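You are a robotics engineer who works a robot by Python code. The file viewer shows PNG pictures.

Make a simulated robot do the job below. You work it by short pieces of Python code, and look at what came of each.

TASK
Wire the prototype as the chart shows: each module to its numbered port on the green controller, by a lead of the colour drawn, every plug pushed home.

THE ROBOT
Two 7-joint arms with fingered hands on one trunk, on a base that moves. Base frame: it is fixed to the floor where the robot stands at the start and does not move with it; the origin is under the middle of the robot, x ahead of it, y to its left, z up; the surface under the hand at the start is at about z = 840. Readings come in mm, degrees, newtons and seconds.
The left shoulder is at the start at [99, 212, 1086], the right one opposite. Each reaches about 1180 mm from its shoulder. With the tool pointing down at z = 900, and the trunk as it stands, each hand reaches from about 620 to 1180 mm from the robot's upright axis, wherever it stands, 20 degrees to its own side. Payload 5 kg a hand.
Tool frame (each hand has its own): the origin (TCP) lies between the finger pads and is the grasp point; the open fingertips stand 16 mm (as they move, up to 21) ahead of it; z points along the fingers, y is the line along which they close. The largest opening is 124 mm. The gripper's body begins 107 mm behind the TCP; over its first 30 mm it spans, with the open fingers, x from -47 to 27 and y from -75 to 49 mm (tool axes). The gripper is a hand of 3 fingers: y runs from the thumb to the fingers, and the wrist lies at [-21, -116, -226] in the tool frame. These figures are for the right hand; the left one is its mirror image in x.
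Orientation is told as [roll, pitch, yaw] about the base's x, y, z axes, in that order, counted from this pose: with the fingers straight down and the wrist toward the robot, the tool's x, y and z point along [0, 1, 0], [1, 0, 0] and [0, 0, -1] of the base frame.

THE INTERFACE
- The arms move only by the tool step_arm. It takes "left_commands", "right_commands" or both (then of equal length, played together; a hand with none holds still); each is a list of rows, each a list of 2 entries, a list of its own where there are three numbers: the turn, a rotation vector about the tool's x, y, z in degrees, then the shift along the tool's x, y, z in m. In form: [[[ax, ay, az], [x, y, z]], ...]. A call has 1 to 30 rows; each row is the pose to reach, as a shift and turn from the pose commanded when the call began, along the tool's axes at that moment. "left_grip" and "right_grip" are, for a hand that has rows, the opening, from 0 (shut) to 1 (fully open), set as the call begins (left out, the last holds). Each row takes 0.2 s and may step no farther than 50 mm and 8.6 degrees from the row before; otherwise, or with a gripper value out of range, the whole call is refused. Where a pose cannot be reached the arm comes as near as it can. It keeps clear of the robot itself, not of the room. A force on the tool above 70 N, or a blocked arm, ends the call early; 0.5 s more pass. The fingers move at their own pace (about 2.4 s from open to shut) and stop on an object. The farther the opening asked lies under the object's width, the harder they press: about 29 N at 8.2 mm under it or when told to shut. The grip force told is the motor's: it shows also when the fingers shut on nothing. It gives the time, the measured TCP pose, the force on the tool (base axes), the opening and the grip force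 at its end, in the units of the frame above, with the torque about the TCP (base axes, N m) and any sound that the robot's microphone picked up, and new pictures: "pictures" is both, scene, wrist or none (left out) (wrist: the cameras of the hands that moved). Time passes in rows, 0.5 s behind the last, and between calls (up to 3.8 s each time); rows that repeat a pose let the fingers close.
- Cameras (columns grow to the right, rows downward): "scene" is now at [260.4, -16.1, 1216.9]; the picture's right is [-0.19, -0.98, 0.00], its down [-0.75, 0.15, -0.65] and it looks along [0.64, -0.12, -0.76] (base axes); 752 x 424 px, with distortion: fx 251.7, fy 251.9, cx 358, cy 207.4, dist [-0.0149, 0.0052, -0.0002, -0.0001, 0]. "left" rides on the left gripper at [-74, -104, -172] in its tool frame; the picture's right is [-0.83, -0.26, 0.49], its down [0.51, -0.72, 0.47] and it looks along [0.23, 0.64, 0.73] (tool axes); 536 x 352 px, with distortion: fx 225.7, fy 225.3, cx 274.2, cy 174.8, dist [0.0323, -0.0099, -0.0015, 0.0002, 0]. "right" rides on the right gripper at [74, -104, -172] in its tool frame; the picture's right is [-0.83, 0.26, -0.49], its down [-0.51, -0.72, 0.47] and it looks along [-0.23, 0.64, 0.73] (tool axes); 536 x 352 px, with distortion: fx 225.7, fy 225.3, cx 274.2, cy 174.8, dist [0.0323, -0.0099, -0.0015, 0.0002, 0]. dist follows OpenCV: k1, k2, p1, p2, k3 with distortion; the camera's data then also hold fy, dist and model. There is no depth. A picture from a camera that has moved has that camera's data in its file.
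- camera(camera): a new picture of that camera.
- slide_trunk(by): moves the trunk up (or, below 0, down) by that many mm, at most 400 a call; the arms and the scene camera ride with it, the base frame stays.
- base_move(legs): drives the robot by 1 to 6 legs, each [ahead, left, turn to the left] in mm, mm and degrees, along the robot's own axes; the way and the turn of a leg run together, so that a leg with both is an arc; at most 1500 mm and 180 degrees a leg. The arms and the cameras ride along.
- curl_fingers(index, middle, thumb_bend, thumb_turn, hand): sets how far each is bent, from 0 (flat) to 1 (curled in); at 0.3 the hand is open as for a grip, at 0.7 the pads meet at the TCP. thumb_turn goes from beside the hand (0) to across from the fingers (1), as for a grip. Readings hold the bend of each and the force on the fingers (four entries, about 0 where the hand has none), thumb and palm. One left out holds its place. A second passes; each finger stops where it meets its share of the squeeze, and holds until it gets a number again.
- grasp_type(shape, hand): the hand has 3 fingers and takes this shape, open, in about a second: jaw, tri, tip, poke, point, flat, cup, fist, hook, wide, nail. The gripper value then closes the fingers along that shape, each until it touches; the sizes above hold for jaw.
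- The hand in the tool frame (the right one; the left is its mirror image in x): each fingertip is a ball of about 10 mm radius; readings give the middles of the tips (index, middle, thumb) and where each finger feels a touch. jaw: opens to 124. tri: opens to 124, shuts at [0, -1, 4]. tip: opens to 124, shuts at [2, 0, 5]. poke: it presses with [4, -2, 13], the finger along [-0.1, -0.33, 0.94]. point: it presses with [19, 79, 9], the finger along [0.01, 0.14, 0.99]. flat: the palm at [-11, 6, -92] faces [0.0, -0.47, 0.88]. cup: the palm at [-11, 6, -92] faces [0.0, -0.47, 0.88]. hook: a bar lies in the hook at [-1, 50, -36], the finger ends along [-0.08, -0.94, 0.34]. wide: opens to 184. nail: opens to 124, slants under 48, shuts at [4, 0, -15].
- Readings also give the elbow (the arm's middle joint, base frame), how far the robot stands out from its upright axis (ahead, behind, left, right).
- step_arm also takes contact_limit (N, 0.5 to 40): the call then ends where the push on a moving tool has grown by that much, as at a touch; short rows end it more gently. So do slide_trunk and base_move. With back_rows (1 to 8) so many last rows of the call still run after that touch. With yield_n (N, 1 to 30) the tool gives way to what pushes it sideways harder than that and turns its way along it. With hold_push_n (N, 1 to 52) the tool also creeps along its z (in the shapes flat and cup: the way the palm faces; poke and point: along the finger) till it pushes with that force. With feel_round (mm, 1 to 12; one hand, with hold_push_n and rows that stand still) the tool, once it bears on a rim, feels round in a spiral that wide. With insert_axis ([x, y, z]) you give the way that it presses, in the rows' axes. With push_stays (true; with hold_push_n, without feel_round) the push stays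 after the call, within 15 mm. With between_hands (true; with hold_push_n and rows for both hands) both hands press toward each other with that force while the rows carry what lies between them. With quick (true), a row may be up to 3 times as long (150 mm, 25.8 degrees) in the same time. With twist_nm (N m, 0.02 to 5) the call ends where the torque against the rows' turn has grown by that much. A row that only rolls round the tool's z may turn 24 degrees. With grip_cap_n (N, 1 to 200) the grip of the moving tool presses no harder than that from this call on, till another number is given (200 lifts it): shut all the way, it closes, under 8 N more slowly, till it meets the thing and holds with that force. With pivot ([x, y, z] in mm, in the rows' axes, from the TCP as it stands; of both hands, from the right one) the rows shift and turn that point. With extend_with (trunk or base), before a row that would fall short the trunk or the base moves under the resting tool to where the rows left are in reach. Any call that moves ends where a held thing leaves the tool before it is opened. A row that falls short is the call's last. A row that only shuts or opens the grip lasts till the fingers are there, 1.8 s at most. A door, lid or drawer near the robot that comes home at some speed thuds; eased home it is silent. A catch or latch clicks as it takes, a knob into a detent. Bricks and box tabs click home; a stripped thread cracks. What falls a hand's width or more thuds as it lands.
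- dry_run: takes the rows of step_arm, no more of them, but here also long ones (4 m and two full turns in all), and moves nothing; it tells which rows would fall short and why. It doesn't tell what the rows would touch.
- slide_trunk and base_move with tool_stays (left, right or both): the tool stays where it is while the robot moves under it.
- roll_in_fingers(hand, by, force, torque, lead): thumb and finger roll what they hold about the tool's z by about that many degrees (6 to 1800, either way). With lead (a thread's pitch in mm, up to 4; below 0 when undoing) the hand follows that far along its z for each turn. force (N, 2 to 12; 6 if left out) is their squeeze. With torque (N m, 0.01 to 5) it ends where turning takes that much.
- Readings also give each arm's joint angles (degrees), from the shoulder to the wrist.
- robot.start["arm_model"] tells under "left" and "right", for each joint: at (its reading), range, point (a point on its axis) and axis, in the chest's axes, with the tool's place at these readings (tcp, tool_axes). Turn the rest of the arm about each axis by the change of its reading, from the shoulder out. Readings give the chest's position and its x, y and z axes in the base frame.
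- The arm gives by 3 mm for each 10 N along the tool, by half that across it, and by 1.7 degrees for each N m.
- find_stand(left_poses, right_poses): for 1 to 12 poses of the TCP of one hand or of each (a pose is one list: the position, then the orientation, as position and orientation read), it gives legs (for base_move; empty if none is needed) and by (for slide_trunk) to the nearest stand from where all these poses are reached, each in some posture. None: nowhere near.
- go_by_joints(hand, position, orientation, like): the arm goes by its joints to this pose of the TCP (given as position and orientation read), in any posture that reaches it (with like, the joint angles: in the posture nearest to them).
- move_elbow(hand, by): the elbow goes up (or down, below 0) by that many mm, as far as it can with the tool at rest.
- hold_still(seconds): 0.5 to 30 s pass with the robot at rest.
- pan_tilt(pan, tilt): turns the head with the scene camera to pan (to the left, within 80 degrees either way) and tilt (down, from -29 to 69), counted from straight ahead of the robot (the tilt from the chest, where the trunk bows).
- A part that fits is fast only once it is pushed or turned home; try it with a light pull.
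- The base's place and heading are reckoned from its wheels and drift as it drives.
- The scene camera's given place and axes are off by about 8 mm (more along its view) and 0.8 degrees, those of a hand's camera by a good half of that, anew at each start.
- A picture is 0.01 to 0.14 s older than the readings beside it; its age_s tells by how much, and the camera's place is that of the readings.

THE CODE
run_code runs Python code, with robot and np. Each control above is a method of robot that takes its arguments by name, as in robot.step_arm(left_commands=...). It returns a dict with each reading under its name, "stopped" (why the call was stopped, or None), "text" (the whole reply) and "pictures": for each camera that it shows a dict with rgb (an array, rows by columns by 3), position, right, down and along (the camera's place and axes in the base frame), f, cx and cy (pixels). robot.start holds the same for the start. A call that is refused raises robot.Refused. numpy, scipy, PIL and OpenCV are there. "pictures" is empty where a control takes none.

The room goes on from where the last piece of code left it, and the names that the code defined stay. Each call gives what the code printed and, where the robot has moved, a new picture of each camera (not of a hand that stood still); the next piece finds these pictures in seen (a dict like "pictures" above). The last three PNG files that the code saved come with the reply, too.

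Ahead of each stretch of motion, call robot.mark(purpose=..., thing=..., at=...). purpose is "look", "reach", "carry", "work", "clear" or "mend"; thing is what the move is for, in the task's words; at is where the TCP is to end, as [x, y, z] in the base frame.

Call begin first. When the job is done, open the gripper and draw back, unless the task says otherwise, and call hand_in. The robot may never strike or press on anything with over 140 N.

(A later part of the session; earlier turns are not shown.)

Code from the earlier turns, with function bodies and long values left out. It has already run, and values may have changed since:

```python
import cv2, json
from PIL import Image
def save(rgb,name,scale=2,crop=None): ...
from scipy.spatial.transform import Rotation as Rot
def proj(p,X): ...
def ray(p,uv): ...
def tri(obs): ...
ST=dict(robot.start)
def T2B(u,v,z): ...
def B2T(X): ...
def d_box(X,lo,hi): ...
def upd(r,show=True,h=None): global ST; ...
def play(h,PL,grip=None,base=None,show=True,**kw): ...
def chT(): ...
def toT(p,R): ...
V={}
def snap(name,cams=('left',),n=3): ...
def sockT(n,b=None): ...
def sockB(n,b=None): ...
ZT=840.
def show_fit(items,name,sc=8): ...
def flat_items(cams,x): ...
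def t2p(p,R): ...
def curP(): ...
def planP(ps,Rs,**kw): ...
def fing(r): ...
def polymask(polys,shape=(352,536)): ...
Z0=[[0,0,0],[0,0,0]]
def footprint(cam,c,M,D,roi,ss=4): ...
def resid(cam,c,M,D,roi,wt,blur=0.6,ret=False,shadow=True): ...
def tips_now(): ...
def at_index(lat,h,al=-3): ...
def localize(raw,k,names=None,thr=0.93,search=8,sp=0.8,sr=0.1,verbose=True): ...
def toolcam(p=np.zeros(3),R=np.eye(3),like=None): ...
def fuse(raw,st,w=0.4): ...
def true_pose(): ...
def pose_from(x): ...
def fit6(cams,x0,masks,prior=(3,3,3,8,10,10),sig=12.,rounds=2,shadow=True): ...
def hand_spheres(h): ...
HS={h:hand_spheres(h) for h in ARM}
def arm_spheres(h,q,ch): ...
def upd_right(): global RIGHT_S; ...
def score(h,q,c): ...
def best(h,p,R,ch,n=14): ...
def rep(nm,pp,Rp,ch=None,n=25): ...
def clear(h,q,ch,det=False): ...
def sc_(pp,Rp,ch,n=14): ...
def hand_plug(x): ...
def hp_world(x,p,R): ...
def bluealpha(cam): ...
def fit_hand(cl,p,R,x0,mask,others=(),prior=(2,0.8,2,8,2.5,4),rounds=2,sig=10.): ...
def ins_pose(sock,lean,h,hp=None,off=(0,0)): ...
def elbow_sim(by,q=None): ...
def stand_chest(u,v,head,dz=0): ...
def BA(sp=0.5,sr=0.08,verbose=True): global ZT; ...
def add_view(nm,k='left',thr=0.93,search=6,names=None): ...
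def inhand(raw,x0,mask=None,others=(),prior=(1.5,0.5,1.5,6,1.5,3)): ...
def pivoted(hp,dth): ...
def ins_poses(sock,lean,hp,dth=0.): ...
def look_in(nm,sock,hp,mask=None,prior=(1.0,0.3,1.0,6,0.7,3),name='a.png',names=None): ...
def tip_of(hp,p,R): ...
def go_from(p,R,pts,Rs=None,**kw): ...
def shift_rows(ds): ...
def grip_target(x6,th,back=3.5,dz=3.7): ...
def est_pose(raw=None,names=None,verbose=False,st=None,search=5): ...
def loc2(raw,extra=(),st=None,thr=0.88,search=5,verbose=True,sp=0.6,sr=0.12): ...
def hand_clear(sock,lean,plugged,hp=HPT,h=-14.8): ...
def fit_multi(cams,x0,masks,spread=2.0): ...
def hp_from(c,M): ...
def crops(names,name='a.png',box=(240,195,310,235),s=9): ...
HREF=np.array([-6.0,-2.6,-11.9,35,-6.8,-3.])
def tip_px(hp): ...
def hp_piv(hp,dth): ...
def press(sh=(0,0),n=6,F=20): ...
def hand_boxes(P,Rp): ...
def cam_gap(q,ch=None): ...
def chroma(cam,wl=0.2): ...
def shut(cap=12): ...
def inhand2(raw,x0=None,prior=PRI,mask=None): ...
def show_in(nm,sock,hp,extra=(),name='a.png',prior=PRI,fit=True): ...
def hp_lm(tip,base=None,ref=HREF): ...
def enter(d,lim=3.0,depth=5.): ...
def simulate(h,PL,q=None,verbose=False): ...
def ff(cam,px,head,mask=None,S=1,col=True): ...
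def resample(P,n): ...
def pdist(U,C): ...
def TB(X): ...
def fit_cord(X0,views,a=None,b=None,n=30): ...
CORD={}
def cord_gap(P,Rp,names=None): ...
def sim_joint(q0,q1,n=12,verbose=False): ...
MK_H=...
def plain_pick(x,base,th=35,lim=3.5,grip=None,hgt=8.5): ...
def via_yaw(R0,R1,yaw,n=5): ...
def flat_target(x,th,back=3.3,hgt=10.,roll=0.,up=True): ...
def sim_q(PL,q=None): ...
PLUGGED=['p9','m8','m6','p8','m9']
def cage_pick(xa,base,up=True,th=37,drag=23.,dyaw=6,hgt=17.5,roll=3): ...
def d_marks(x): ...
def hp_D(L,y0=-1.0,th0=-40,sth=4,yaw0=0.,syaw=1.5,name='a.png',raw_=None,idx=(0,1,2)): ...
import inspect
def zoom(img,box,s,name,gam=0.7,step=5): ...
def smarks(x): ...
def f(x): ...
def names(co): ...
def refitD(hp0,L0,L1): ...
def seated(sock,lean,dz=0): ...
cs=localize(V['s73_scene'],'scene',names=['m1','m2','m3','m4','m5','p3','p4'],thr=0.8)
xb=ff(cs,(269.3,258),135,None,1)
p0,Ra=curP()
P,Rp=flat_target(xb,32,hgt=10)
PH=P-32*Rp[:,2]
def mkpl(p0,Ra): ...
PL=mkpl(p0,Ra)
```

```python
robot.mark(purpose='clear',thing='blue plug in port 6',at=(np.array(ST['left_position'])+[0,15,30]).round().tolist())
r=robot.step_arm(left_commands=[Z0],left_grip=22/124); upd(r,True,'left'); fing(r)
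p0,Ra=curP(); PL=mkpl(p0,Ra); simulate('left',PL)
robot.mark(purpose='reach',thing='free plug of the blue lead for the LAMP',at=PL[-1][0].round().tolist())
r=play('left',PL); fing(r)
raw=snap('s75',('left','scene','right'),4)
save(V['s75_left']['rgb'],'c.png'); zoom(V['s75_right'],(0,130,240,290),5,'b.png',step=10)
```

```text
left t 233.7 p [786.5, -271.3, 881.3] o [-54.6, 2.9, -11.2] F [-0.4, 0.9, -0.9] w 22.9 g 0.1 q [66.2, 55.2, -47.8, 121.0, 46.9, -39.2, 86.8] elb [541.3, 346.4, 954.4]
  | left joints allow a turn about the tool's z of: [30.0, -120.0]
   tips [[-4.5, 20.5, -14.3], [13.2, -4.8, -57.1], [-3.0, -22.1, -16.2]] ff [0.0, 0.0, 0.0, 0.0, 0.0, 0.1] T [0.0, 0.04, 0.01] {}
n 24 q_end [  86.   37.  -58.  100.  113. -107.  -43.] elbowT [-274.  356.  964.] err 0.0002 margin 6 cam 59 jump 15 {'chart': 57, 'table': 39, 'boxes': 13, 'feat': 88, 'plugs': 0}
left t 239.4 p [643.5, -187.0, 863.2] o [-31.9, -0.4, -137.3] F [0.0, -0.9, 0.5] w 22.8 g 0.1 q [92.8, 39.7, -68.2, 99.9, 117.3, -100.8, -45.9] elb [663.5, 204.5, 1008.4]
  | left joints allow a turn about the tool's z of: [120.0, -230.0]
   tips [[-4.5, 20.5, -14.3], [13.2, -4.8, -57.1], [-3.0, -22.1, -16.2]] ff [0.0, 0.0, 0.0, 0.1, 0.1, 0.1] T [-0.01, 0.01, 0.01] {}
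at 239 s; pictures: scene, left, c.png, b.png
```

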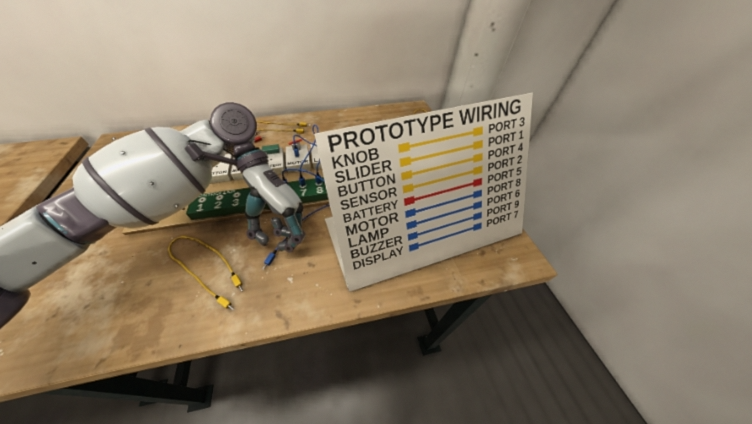

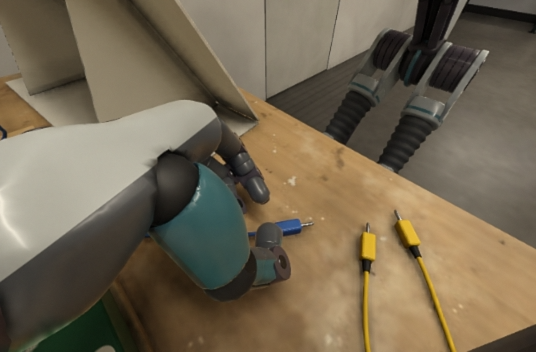

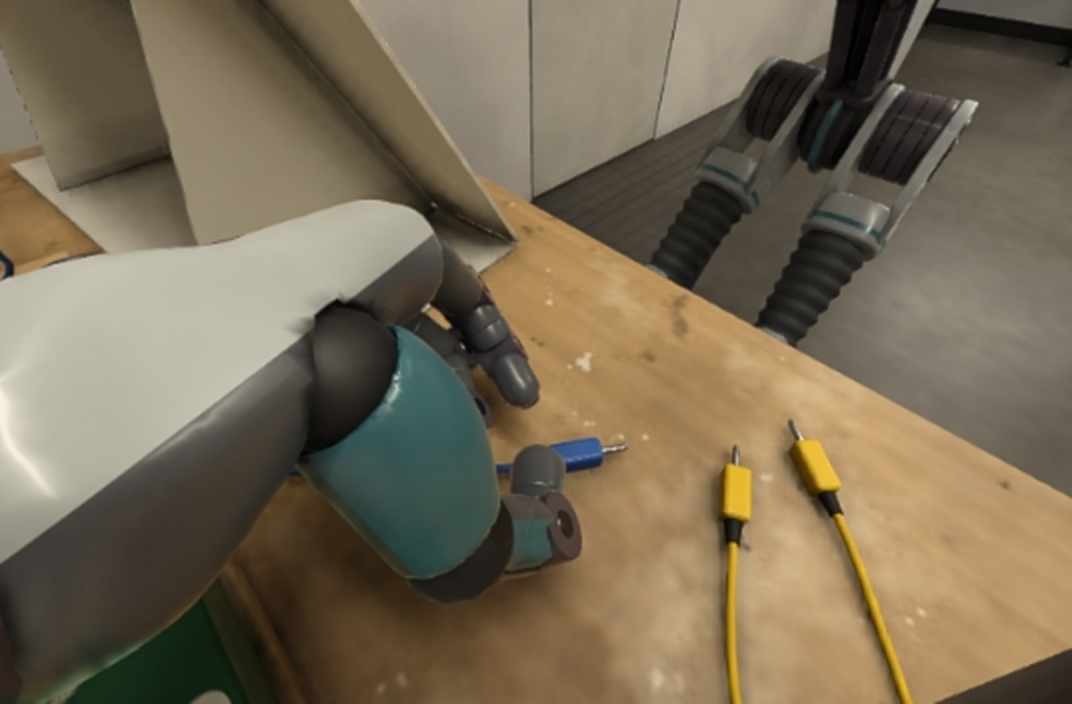

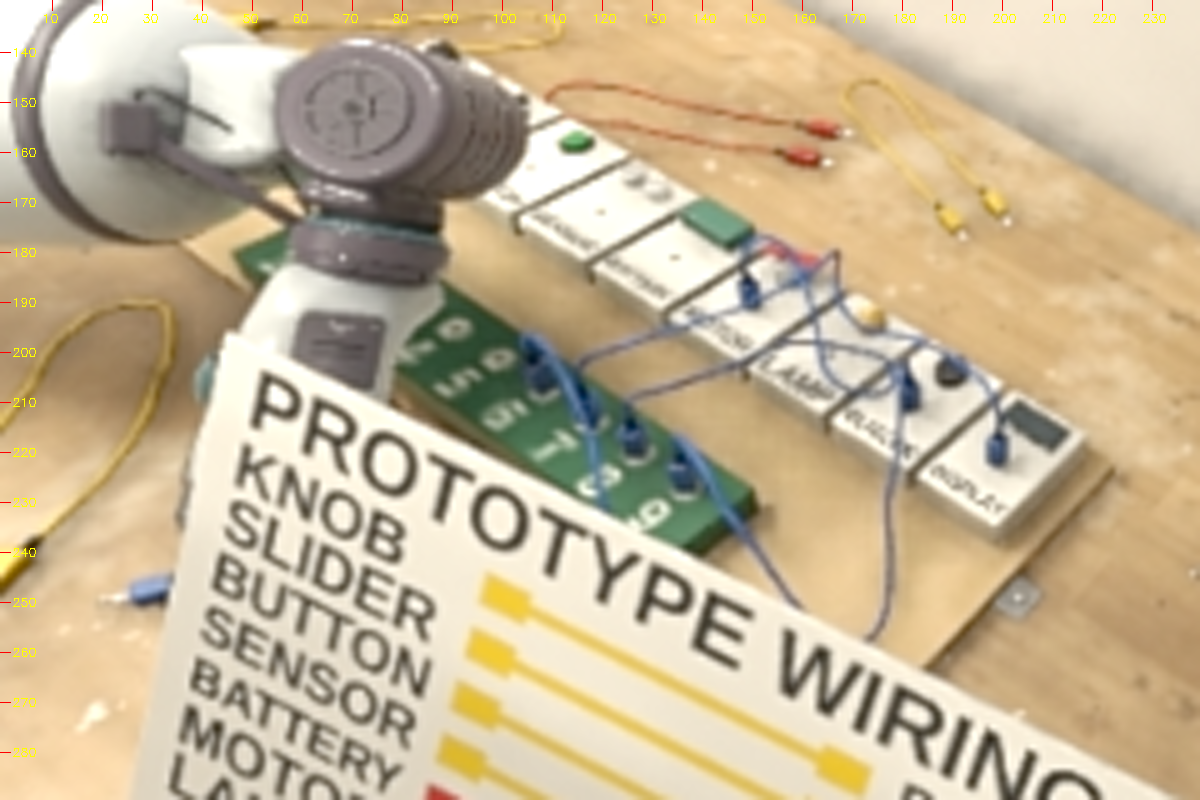

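```python
pB,RB,cl=loc2(V['s75_left'])
mk=polymask(cl,[(255,222),(282,222),(284,240),(292,260),(255,260)]) if False else None
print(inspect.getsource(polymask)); print(type(MK_H), getattr(MK_H,'shape',None))
x=ff(cl,(288,227.5),146.7,MK_H,1); print(x,xb)
ya=ff(cl,(368,246),-152,None,1); yb=ff(cl,(408,232),-132,None,1); print(ya,yb)
show_fit(flat_items([cl],x)+flat_items([cl],ya)+flat_items([cl],yb),'a.png')
```

```text
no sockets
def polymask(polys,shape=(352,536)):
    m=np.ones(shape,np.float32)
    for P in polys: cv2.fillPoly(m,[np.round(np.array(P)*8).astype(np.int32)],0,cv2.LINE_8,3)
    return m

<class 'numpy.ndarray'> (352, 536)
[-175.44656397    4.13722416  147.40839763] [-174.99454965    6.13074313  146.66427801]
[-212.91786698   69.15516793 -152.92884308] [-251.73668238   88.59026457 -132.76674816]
at 239 s; pictures: a.png
```

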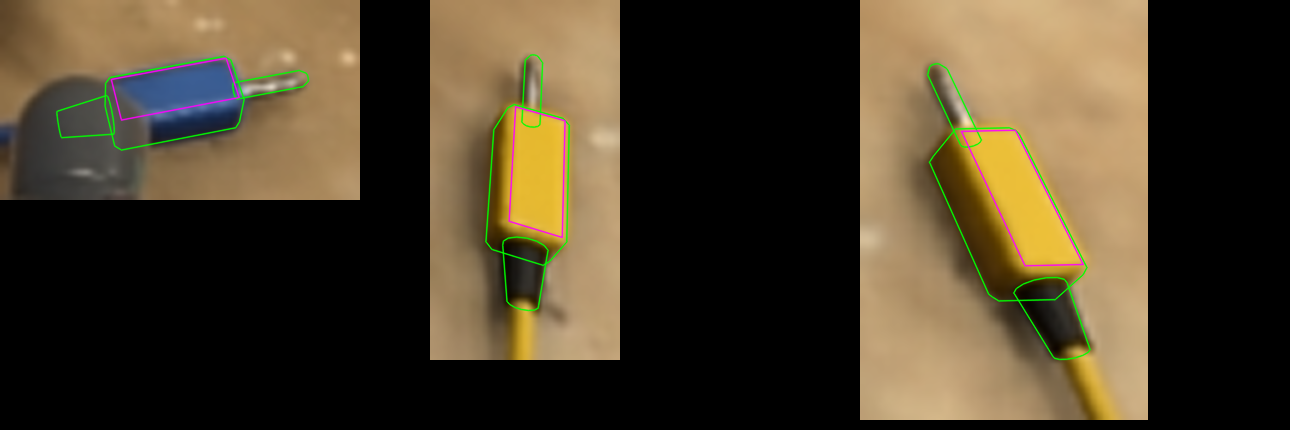

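```python
robot.mark(purpose='reach',thing='free plug of the blue lead for the LAMP',at=T2B(x[0],x[1],ZT-4).round().tolist())
r=plain_pick(x,(pB,RB),34.5)
raw=snap('s76',('left',),4); zoom(raw,(235,175,325,245),12,'a.png',step=10)
```

```text
n 5 q_end [ 90.  42. -69. 101. 117. -98. -44.] elbowT [-279.  385.  996.] err 0.0003 margin 16 cam 61 jump 1 {'chart': 84, 'table': 45, 'boxes': 40, 'feat': 107, 'plugs': 41}
left t 241.6 p [632.0, -174.3, 836.4] o [-34.4, -0.4, -133.6] F [0.1, -0.5, 0.9] w 22.8 g 0.1 q [89.9, 41.7, -68.4, 100.7, 116.6, -98.6, -44.1] elb [649.1, 221.1, 995.1]
STOPPED: stopped in row 5 (left hand): the force on the tool changed by as much as was asked; the commanded pose now lies on the row's line, as far along as the tool got
  | left joints allow a turn about the tool's z of: [120.0, -230.0] | stopped in row 5 (left hand): the force on the tool changed by as much as was asked; the commanded pose now lies on the row's line, as far along as the tool got
   tips [[-4.5, 20.5, -14.3], [13.2, -4.8, -57.1], [-3.0, -22.1, -16.2]] ff [0.1, 0.1, 0.0, 0.0, 1.5, 0.0] T [-0.02, -0.01, 0.04] {'left_touch': [None, None, [3.0, -24.3, -6.0]]}
at 242 s; pictures: scene, left, a.png
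```

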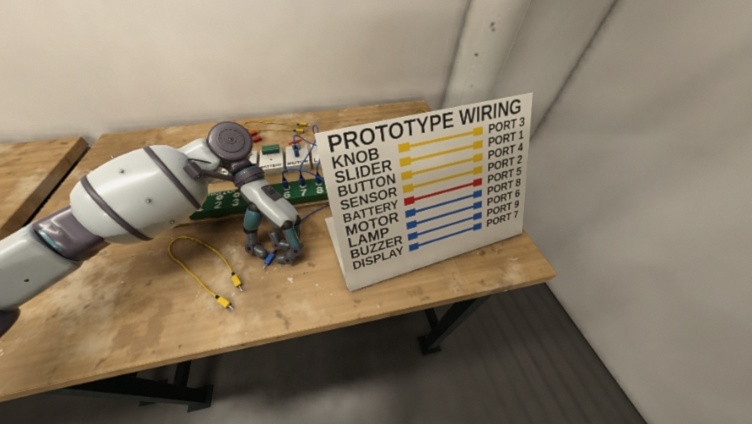

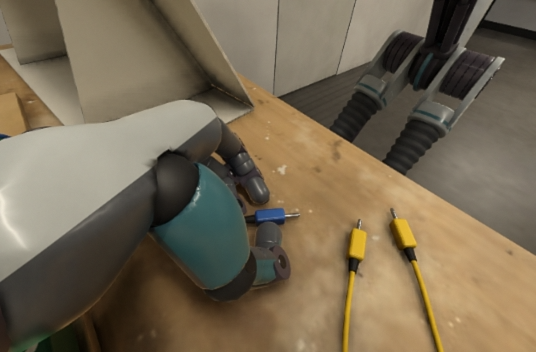

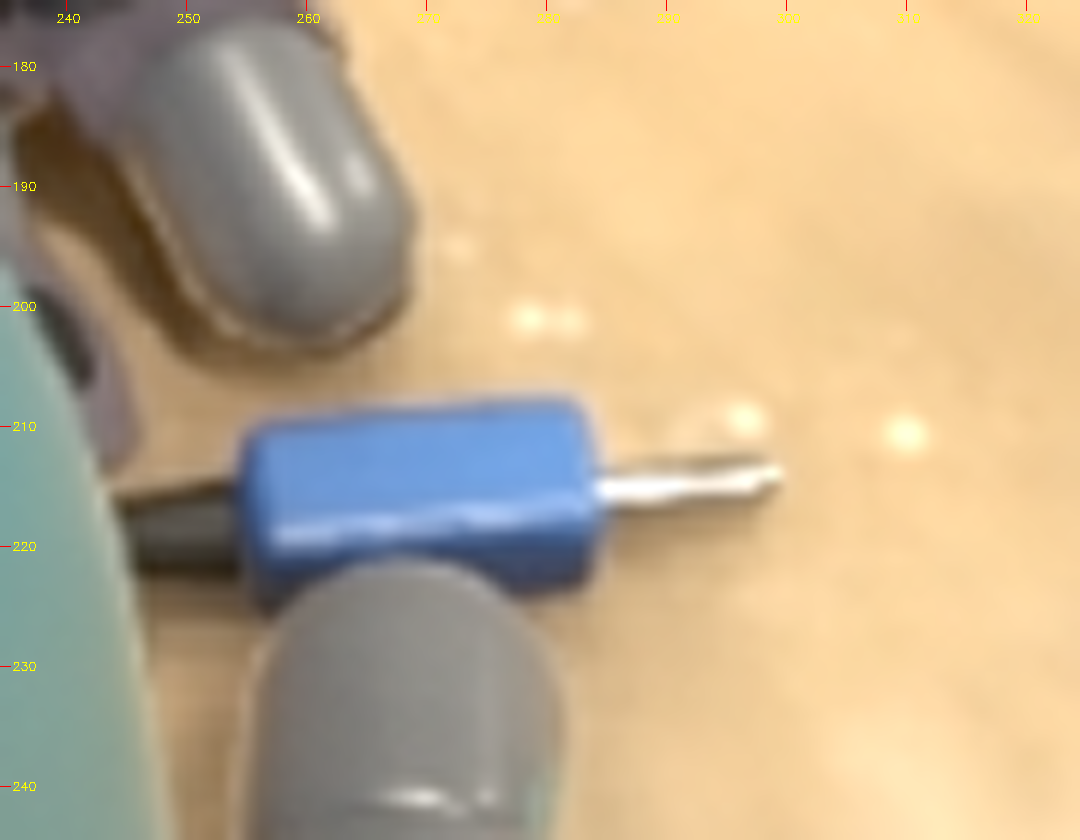

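```python
r=shut()
raw=snap('s77',('left','right','scene'),6); zoom(raw,(235,175,325,245),12,'a.png',step=10)
i1=zoom(V['s70_left'],(255,110,445,275),6,None,step=10,gam=0.8); Image.fromarray(i1).save('b.png')
zoom(V['s77_right'],(100,165,210,240),11,'c.png',step=10,gam=0.9)
```

```text
left t 243.9 p [632.4, -174.0, 835.9] o [-34.4, -0.4, -133.6] F [0.6, -1.4, 2.8] w 6.5 g 12.3 q [89.9, 41.6, -68.4, 100.6, 116.6, -98.6, -44.2] elb [652.2, 221.9, 994.0]
  | left joints allow a turn about the tool's z of: [120.0, -230.0]
   tips [[-7.3, 10.2, -14.1], [13.2, -2.9, -71.0], [-3.0, -15.4, -17.2]] ff [9.5, 0.1, 0.0, 0.0, 12.1, 0.0] T [0.01, -0.06, 0.02] {'left_touch': [[-4.4, 4.5, -13.1], None, [-3.8, -9.9, -12.3]]}
at 244 s; pictures: scene, left, a.png, b.png, c.png
```

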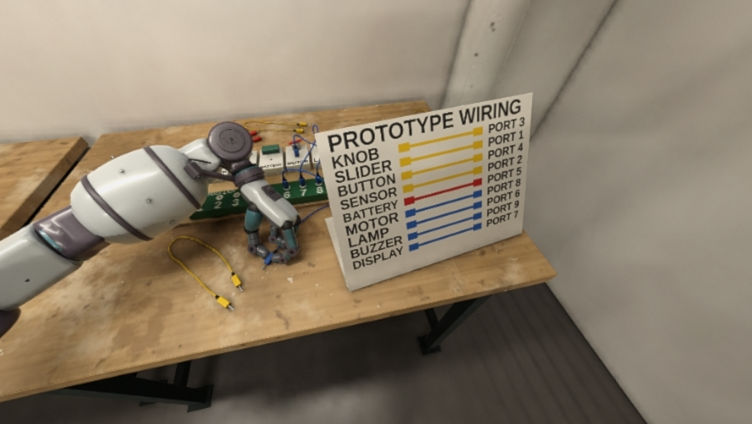

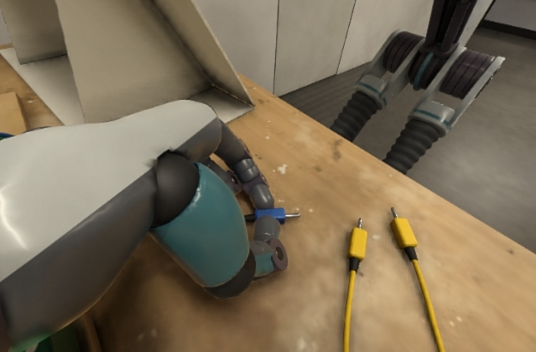

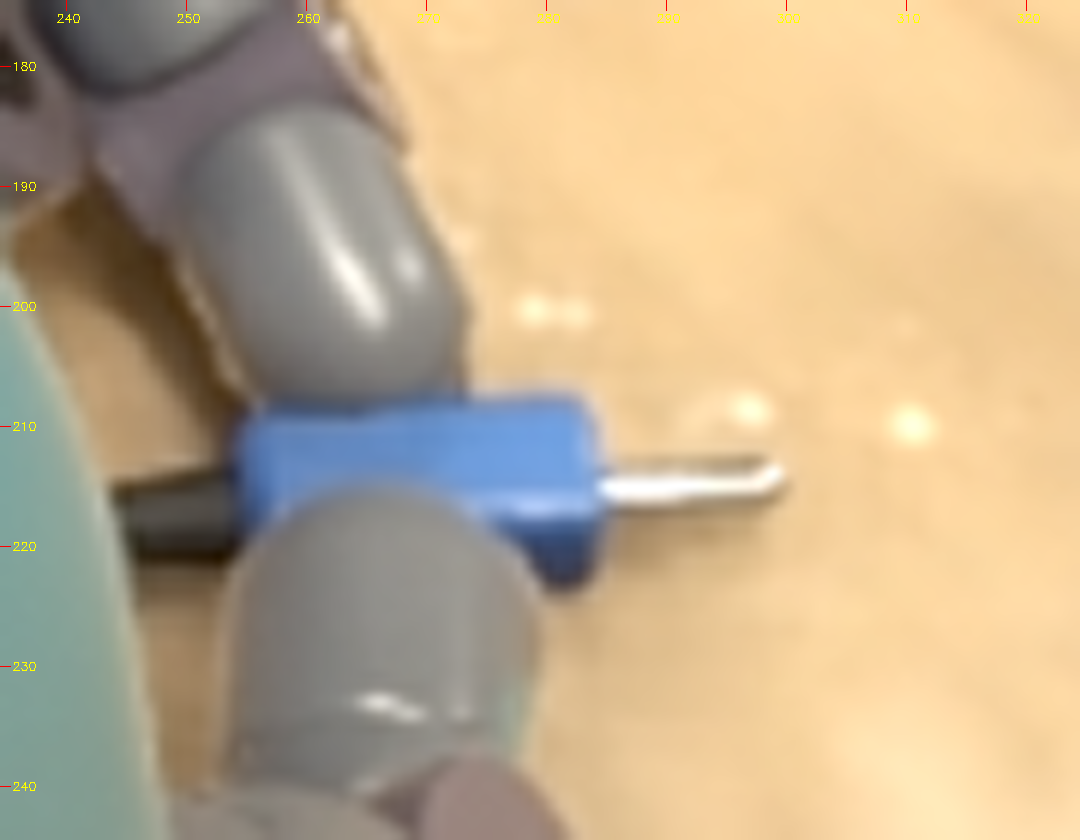

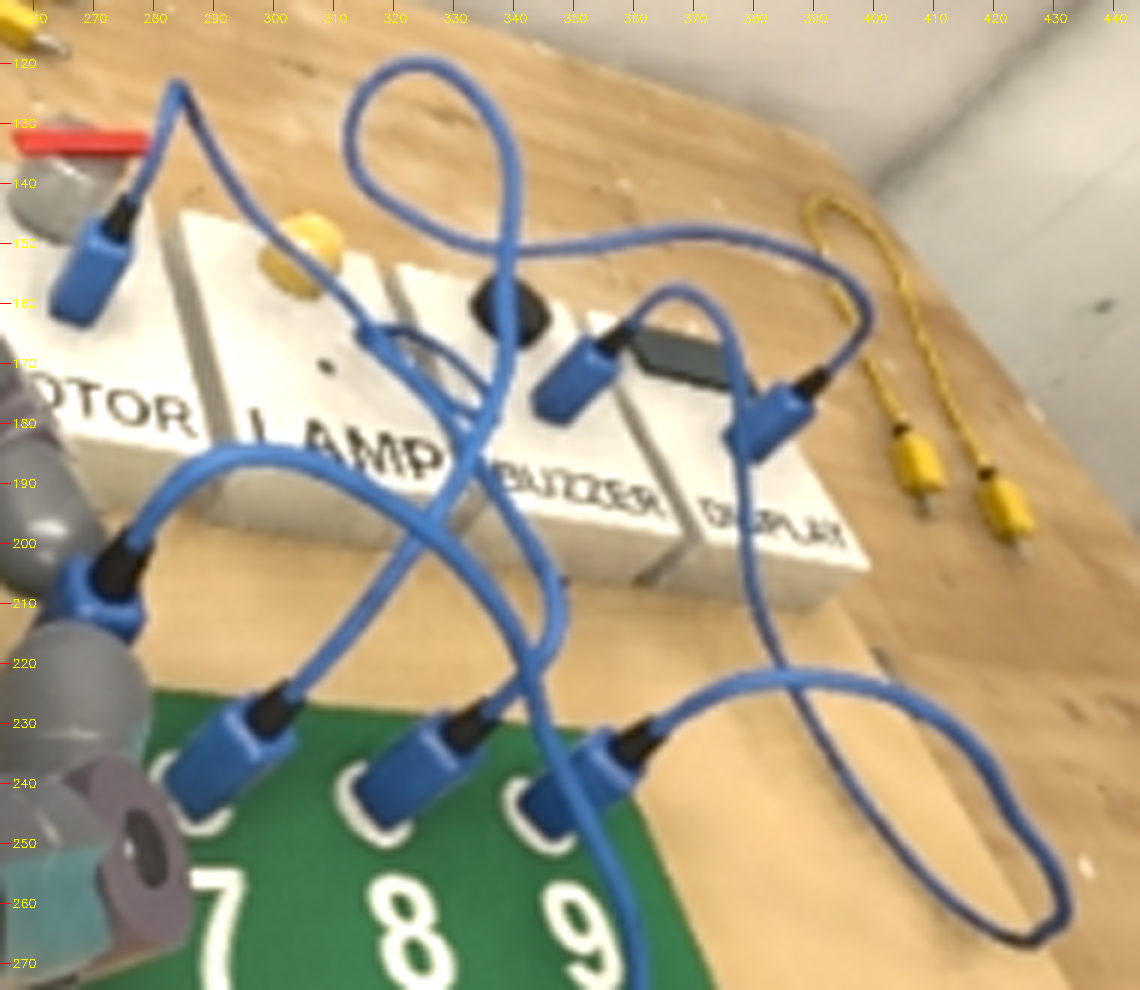

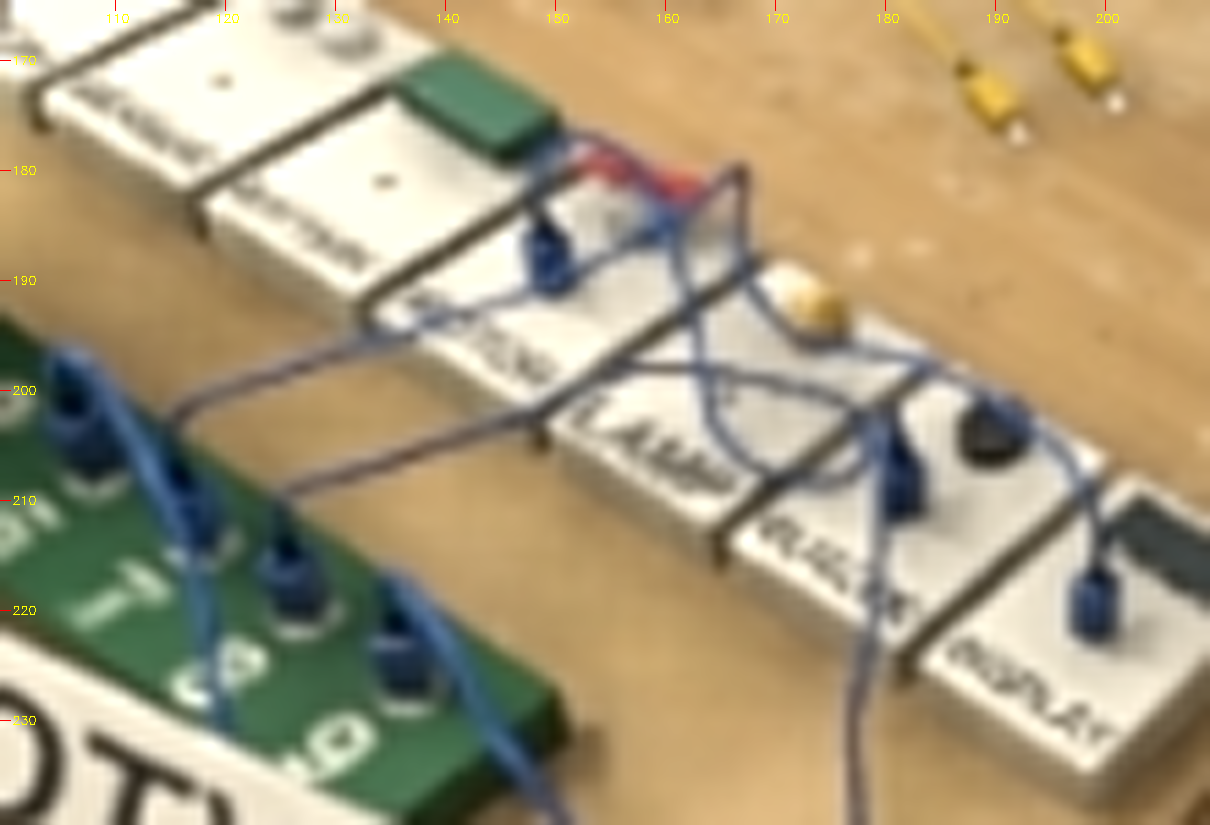

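```python
cl70=loc2(V['s70_left'],st=V['s70_st'])[2]; cr=localize(V['s77_right'],'right',thr=0.8); cl69=loc2(V['s69_left'],st=V['s69_st'])[2]
def cp(P,x0,y0,s): return (np.array(P,float)+.5)/s-.5+[x0,y0]
B4l=cp([(295,690),(360,615),(430,530),(480,440),(503,360),(505,260),(513,190),(495,120),(455,75),(415,63),(370,85),(350,135),(370,190),(440,235),(510,250),(600,243),(700,232),(790,250),(850,285),(868,320),(830,370)],255,110,6)
B2l=cp([(490,715),(540,665),(560,600),(530,530),(480,470),(430,390),(365,335),(400,328),(460,355),(495,392),(475,420),(430,395),(360,320),(290,245),(225,180),(180,88),(160,145),(130,205)],255,110,6)
B4r=cp([(175,425),(230,390),(330,350),(450,318),(560,275),(660,230),(742,170),(745,260),(790,325),(850,350),(930,365),(1010,410),(1080,465),(1103,530),(1098,565)],100,165,11)
B2r=cp([(282,505),(380,465),(530,418),(620,365),(720,372),(820,392),(872,420),(860,465),(810,487),(750,462),(710,410),(695,320),(670,220),(620,150),(570,133),(535,170),(540,215)],100,165,11)
def dtw_init(c1,U1,c2,U2,n=60):
    A=resample(U1,n); B=resample(U2,n); o1=np.asarray(c1['position']); o2=np.asarray(c2['position']); d1=ray(c1,A); d2=ray(c2,B)
    N=np.cross(d1[:,None],d2[None]); C=np.abs(N@(o2-o1))/np.linalg.norm(N,axis=2)
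    D=np.full((n+1,n+1),1e9); D[0,0]=0
    for i in range(n):
        for j in range(n): D[i+1,j+1]=C[i,j]**2+min(D[i,j],D[i,j+1]+1,D[i+1,j]+1)
    i=j=n; out=[]
    while i>0 and j>0:
        out.append(B2T(tri([(c1,A[i-1]),(c2,B[j-1])])[0])); k=np.argmin([D[i-1,j-1],D[i-1,j]+1,D[i,j-1]+1]); i,j=[(i-1,j-1),(i-1,j),(i,j-1)][k]
    return np.array(out[::-1])
for nm,L_,R_,a_,b_ in (('B4',B4l,B4r,'p7','m9'),('B2',B2l,B2r,'p8','m6')):
    X0=dtw_init(cl70,L_,cr,R_); CORD[nm]=fit_cord(X0,[(cl70,L_),(cr,R_)],a_,b_); print(nm,CORD[nm].round().astype(int).tolist())
im=zoom(V['s69_left'],(260,105,370,215),9,None,step=10)
for nm in('B4','B2'):
    for u in (proj(cl69,TB(CORD[nm]))-[260,105]+.5)*9: cv2.circle(im,tuple(int(t) for t in u),3,(255,0,0) if nm=='B4' else (0,255,0),-1)
Image.fromarray(im).save('a.png')
```

```text
n [ 0.16 -0.03 -0.01 -0.03  0.03  0.1 ] {'m3': [-0.0, 0.1], 'm7': [-0.0, -0.2]}
right ['p4', 'p5', 'm3', 'm4', 'm5'] n [-0.43 -0.18 -0.03 -0.01 -0.05  0.07] rms 0.06
n [ 0.03  0.31  0.05 -0.11  0.04  0.02] {'p5': [0.0, -0.2], 'm1': [-0.1, 0.0]}
len 397.0 res [np.float64(0.6), np.float64(0.8)]
B4 [[0, -80, 914], [2, -82, 927], [8, -89, 937], [17, -97, 945], [27, -104, 949], [39, -111, 952], [51, -118, 952], [64, -123, 953], [77, -128, 954], [90, -133, 956], [103, -137, 958], [116, -138, 959], [130, -136, 959], [142, -131, 955], [148, -127, 944], [147, -128, 931], [141, -136, 923], [135, -148, 919], [130, -160, 920], [128, -174, 923], [128, -187, 928], [128, -199, 933], [129, -212, 938], [130, -225, 942], [129, -239, 943], [128, -253, 943], [127, -267, 943], [125, -279, 938], [122, -287, 928], [120, -288, 914]]
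len 384.0 res [np.float64(0.8), np.float64(0.8)]
B2 [[0, -120, 914], [2, -123, 926], [12, -129, 931], [25, -132, 930], [37, -135, 926], [50, -136, 922], [63, -137, 918], [76, -137, 916], [89, -137, 912], [101, -141, 907], [111, -146, 901], [121, -153, 895], [129, -162, 890], [135, -173, 885], [134, -186, 883], [124, -193, 882], [112, -190, 883], [104, -179, 886], [103, -167, 890], [107, -155, 894], [113, -143, 898], [121, -133, 902], [129, -122, 906], [136, -111, 909], [141, -100, 914], [144, -90, 923], [142, -80, 932], [131, -74, 935], [122, -72, 927], [120, -72, 914]]
at 244 s; pictures: a.png
```

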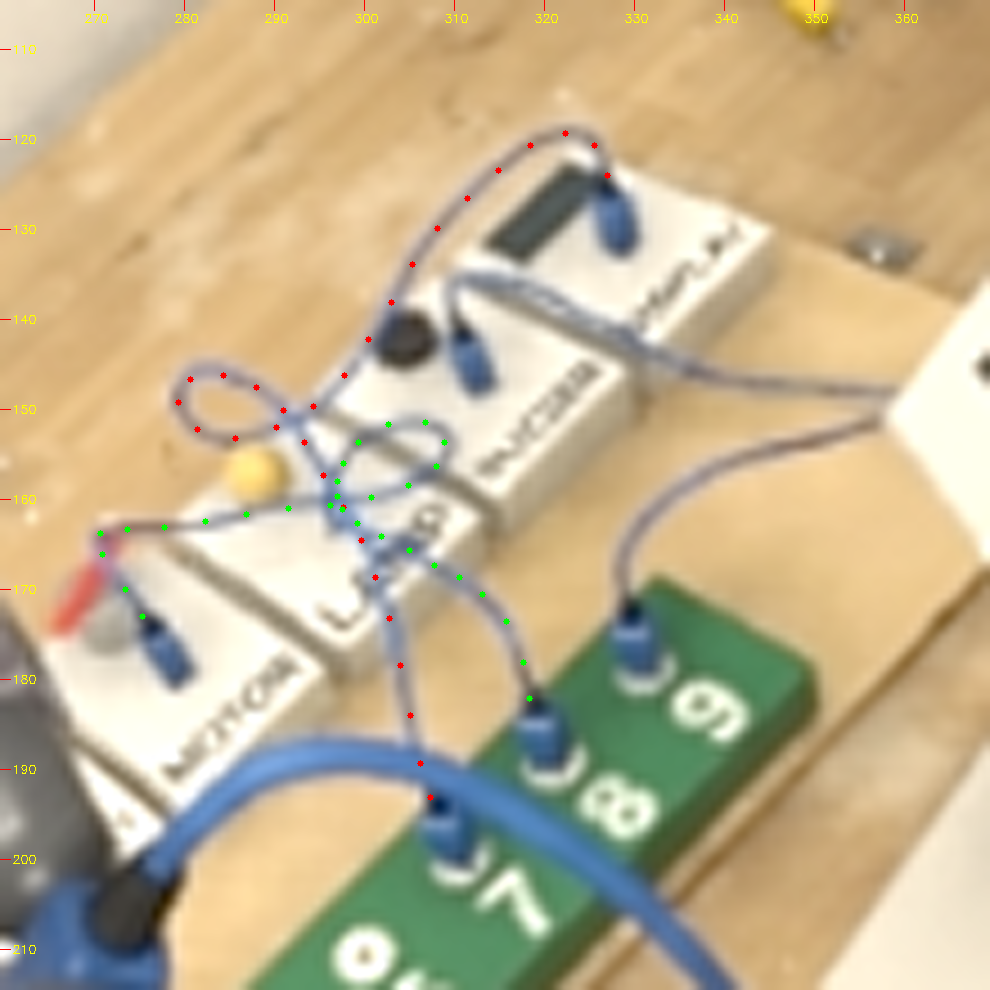

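```python
HP=HREF.copy()
p0,Ra=curP()
for LEAN in (165,172,180):
    pI,RI=ins_pose('m7',LEAN,36,HP,off=(-4,48)); PI,_=t2p(pI,RI)
    PL=planP([p0,p0+[0,0,110],np.array([-80,-10,1090.]),np.array([70,-60,1060.]),PI],[Ra,Ra,RI,RI],ts=[0,0.07,0.8,1],step=30,astep=8)
    print(LEAN,PI.round(),hand_clear('m7',LEAN,PLUGGED,HP),end=' '); q1=simulate('left',PL)
    pJ,RJ=ins_pose('m7',LEAN,-15,HP); simulate('left',planP([PI,t2p(pJ,RJ)[0]],[RI,RJ],step=15),q1)
    print(cord_gap(PI,RI),cord_gap(t2p(pJ,RJ)[0],RJ))
```

```text
165 [114. -96. 946.] (4, 'm6', np.int64(5)) n 20 q_end [ 80.  40. -48. 103.  87. -41. -84.] elbowT [-303.  379.  949.] err 0.0 margin 17 cam 65 jump 7 {'chart': 59, 'table': 25, 'boxes': 53, 'feat': 26, 'plugs': 16}
n 7 q_end [ 79.  35. -51. 100.  82. -37. -84.] elbowT [-294.  344.  923.] err 0.0003 margin 43 cam 99 jump 1 {'table': -4, 'boxes': 2, 'feat': 8, 'plugs': -7}
{'B1': (72, 8, 3), 'B4': (0, 2, 9), 'B2': (8, 1, 27)} {'B1': (29, 10, 2), 'B4': (-14, 11, 5), 'B2': (-1, 1, 21)}
172 [114. -96. 946.] (12, 'm6', np.int64(5)) n 20 q_end [ 82.  42. -52. 106.  73. -36. -68.] elbowT [-304.  388.  960.] err 0.0 margin 17 cam 65 jump 7 {'chart': 58, 'table': 37, 'boxes': 53, 'feat': 29, 'plugs': 16}
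n 7 q_end [ 80.  36. -55. 103.  67. -33. -66.] elbowT [-294.  351.  929.] err 0.0003 margin 39 cam 99 jump 1 {'chart': 136, 'table': 3, 'boxes': 2, 'feat': 13, 'plugs': -7}
{'B1': (69, 8, 3), 'B4': (-2, 2, 10), 'B2': (10, 1, 27)} {'B1': (25, 10, 3), 'B4': (-21, 11, 5), 'B2': (-2, 0, 11)}
180 [114. -97. 946.] (13, 'm6', np.int64(3)) n 20 q_end [ 83.  42. -55. 109.  55. -35. -47.] elbowT [-302.  390.  965.] err 0.0001 margin 18 cam 65 jump 10 {'chart': 56, 'table': 42, 'boxes': 53, 'feat': 33, 'plugs': 16}
n 7 q_end [ 80.  36. -56. 106.  47. -34. -46.] elbowT [-294.  349.  927.] err 0.0003 margin 36 cam 99 jump 1 {'chart': 112, 'table': 1, 'boxes': 2, 'feat': 18, 'plugs': -7}
{'B1': (67, 8, 3), 'B4': (-2, 2, 10), 'B2': (11, 1, 27)} {'B1': (22, 10, 3), 'B4': (-19, 11, 5), 'B2': (-3, 0, 11)}
at 244 s; pictures: none, as the robot has not moved
```

```python
def near_plugs(q_):
    S=arm_spheres('left',q_,chT()); o=[]
    for n_ in PLUGGED:
        d=d_box(S[:,:3],sockT(n_)+[-6,-6,0],sockT(n_)+[6,6,38])-S[:,3]; o.append((n_,int(d.min()),int(d.argmin()),S[d.argmin()].round().astype(int).tolist()))
    return [t for t in o if t[1]<25]
for LEAN in (172,180):
    pI,RI=ins_pose('m7',LEAN,36,HP,off=(-4,48)); PI,_=t2p(pI,RI)
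    PL=planP([p0,p0+[0,0,110],np.array([-80,-10,1090.]),np.array([70,-60,1060.]),PI],[Ra,Ra,RI,RI],ts=[0,0.07,0.8,1],step=30,astep=8)
    q1=simulate('left',PL,elbow_sim(110)); print(near_plugs(q1))
    pJ,RJ=ins_pose('m7',LEAN,-15,HP); q2=simulate('left',planP([PI,t2p(pJ,RJ)[0]],[RI,RJ],step=15),q1); print(near_plugs(q2))
print(HS['left'].round())
```

```text
n 20 q_end [106.  48. -85. 106.  76. -17. -56.] elbowT [-276.  426. 1096.] err 0.0002 margin 25 cam 70 jump 9 {'chart': 58, 'table': 62, 'boxes': 53, 'feat': 29, 'plugs': 16}
[('m6', 16, 3, [115, -56, 946, 14])]
n 7 q_end [100.  42. -82. 103.  63. -17. -48.] elbowT [-257.  388. 1048.] err 0.0002 margin 39 cam 99 jump 3 {'chart': 139, 'table': 47, 'boxes': 2, 'feat': 13, 'plugs': -7}
[('m8', 22, 2, [106, -177, 903, 11]), ('m6', 7, 5, [91, -84, 917, 17]), ('p6', 14, 14, [-29, -5, 910, 22])]
n 20 q_end [104.  48. -83. 109.  45. -22. -24.] elbowT [-276.  422. 1083.] err 0.0002 margin 22 cam 70 jump 15 {'chart': 56, 'table': 62, 'boxes': 53, 'feat': 33, 'plugs': 16}
[('m6', 16, 3, [110, -57, 946, 14])]
n 7 q_end [ 97.  42. -80. 106.  36. -23. -21.] elbowT [-259.  383. 1031.] err 0.0002 margin 36 cam 99 jump 2 {'chart': 121, 'table': 47, 'boxes': 2, 'feat': 18, 'plugs': -7}
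[('m8', 17, 4, [91, -191, 918, 12]), ('m6', 13, 3, [114, -105, 895, 14]), ('p8', 22, 11, [37, -119, 961, 32]), ('p7', 22, 12, [25, -75, 972, 36]), ('p6', 19, 15, [-32, -35, 937, 14])]
[[  -5.   13.  -14.   10.]
 [  -3.  -15.  -17.   10.]
 [  -6.   34.  -21.   11.]
 [  -2.  -40.  -25.   14.]
 [  -7.   50.  -43.   12.]
 [  -1.  -50.  -65.   17.]
 [  13.   30.  -45.   12.]
 [  13.   -2.  -48.   12.]
 [  -8.   45.  -75.   14.]
 [   0.  -38.  -95.   22.]
 [   5.   30. -105.   27.]
 [   5.  -10. -122.   32.]
 [  12.  -50. -145.   36.]
 [  21.  -80. -180.   42.]
 [ -74. -104. -176.   22.]
 [ -45.  -92. -178.   14.]
 [ -15.  -82. -175.   22.]]
at 244 s; pictures: none, as the robot has not moved
```

```python
LEAN=179
pI,RI=ins_pose('m7',LEAN,40,HP,off=(-2,50)); PI,_=t2p(pI,RI)
PL=planP([p0,p0+[0,0,110],np.array([-80,0,1090.]),np.array([80,-50,1070.]),PI],[Ra,Ra,RI,RI],ts=[0,0.07,0.8,1],step=30,astep=8)
q1=simulate('left',PL)
robot.mark(purpose='carry',thing='blue plug to the LAMP',at=PL[-1][0].round().tolist())
r=play('left',PL); fing(r)
raw=snap('s78',('left','right','scene'),4); save(raw['rgb'],'a.png'); zoom(V['s78_right'],(70,130,230,260),7,'b.png',step=10,gam=0.9); zoom(V['s78_scene'],(220,90,330,220),8,'c.png',step=10,gam=0.9)
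```

```text
n 20 q_end [ 83.  42. -54. 109.  58. -36. -51.] elbowT [-302.  390.  965.] err 0.0 margin 18 cam 65 jump 9 {'chart': 60, 'table': 42, 'boxes': 55, 'feat': 34, 'plugs': 20}
left t 248.3 p [895.0, -364.3, 942.3] o [54.6, -10.5, -111.9] F [0.4, -0.8, 0.1] w 6.3 g 5.7 q [82.7, 41.6, -53.8, 108.6, 57.8, -36.1, -50.9] elb [630.5, 231.6, 963.6]
  | left joints allow a turn about the tool's z of: [230.0, -230.0]
   tips [[-5.9, 11.4, -13.5], [13.2, -2.9, -71.0], [-3.8, -16.2, -16.3]] ff [5.2, 0.0, 0.0, 0.0, 5.3, 0.0] T [0.01, 0.01, 0.01] {'left_touch': [[-5.1, 3.9, -15.2], None, [-4.7, -8.2, -15.8]]}
at 248 s; pictures: scene, left, a.png, b.png, c.png
```

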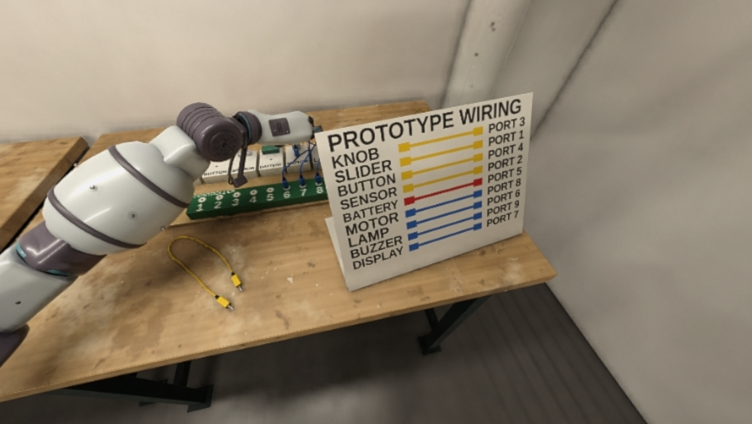

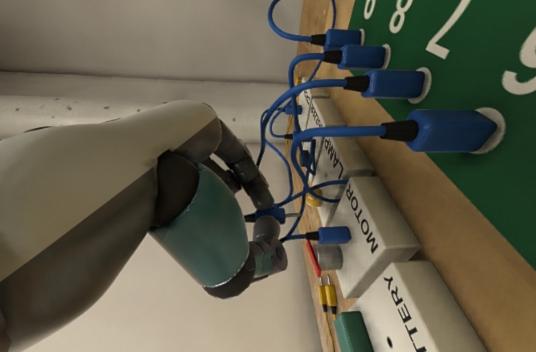

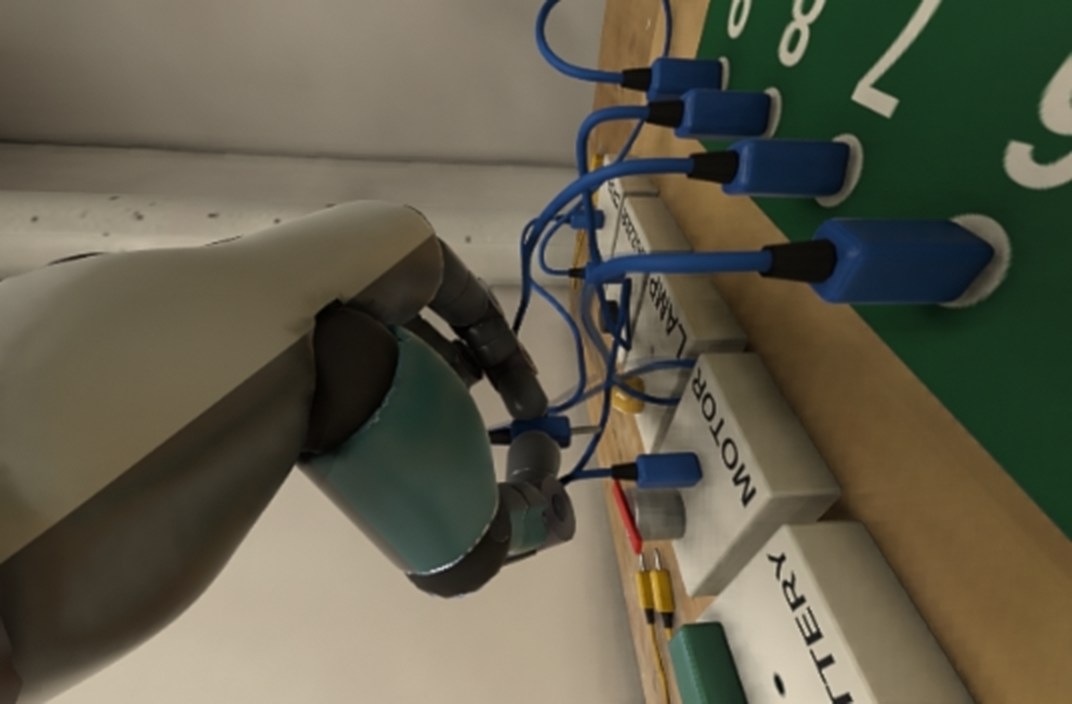

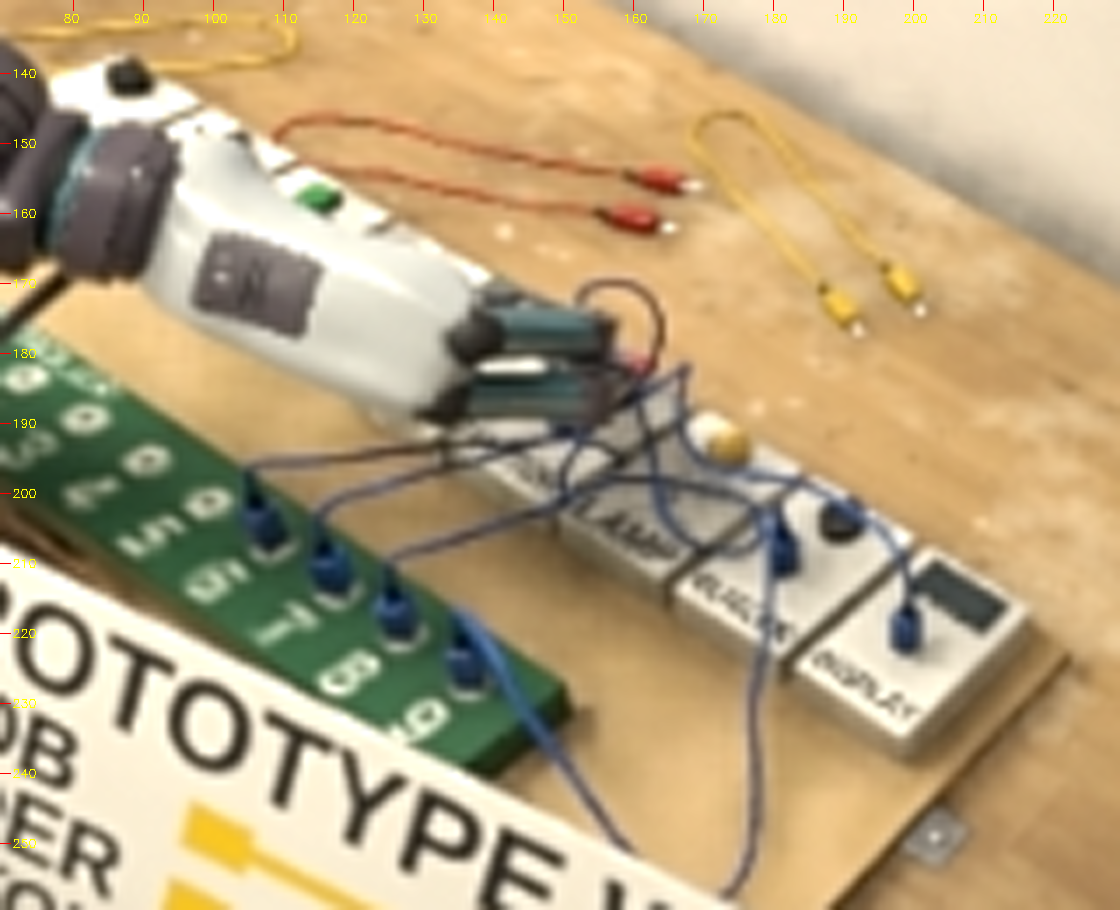

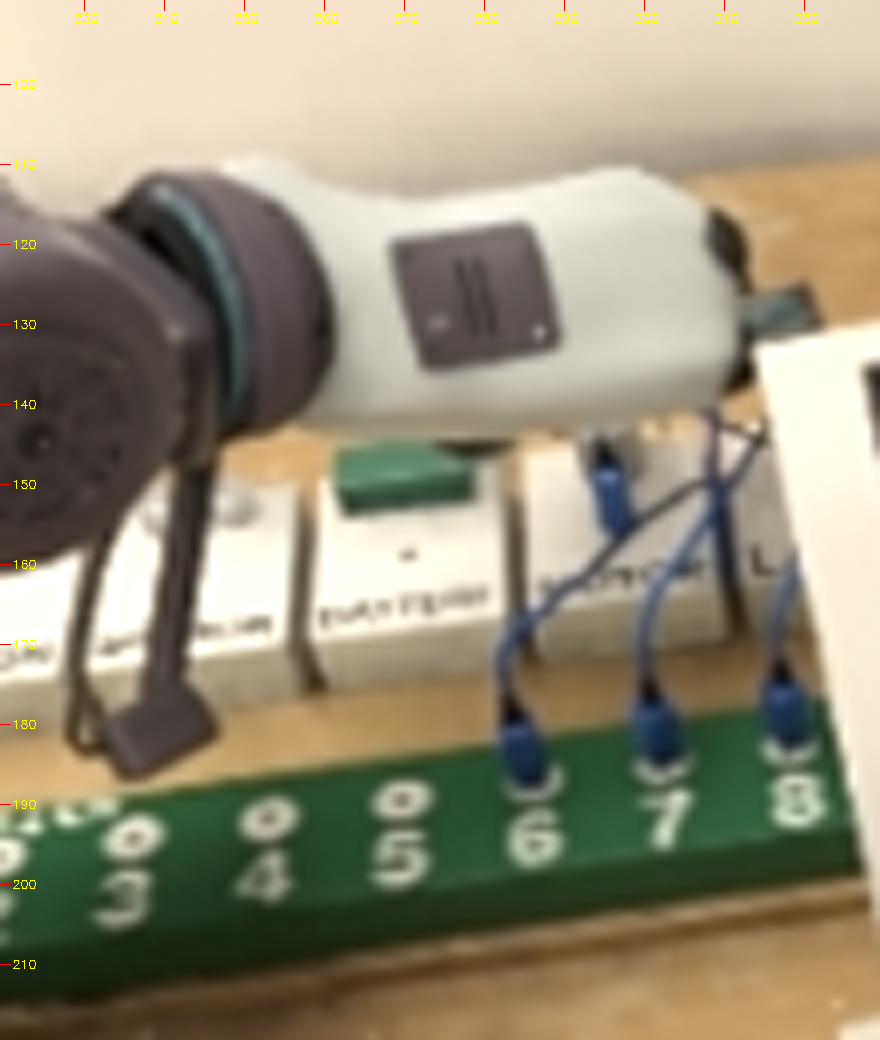

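```python
pB,RB,cl=loc2(V['s78_left']); p,R=toT(pB,RB)
im=zoom(V['s78_left'],(240,100,370,255),7,None,step=10,gam=0.6)
im2=im.copy()
for nm in('B4','B2'):
    for u in (proj(cl,TB(CORD[nm]))-[240,100]+.5)*7: cv2.circle(im2,tuple(int(t) for t in u),3,(255,0,0) if nm=='B4' else (0,255,0),-1)
cv2.circle(im2,tuple(int(t) for t in (proj(cl,sockB('m7'))[0]-[240,100]+.5)*7),6,(255,0,255),1)
Image.fromarray(np.concatenate([im,im2],1)).save('a.png')
zoom(V['s78_right'],(125,160,195,220),16,'b.png',step=10,gam=0.9)
```

```text
no sockets
at 248 s; pictures: a.png, b.png
```

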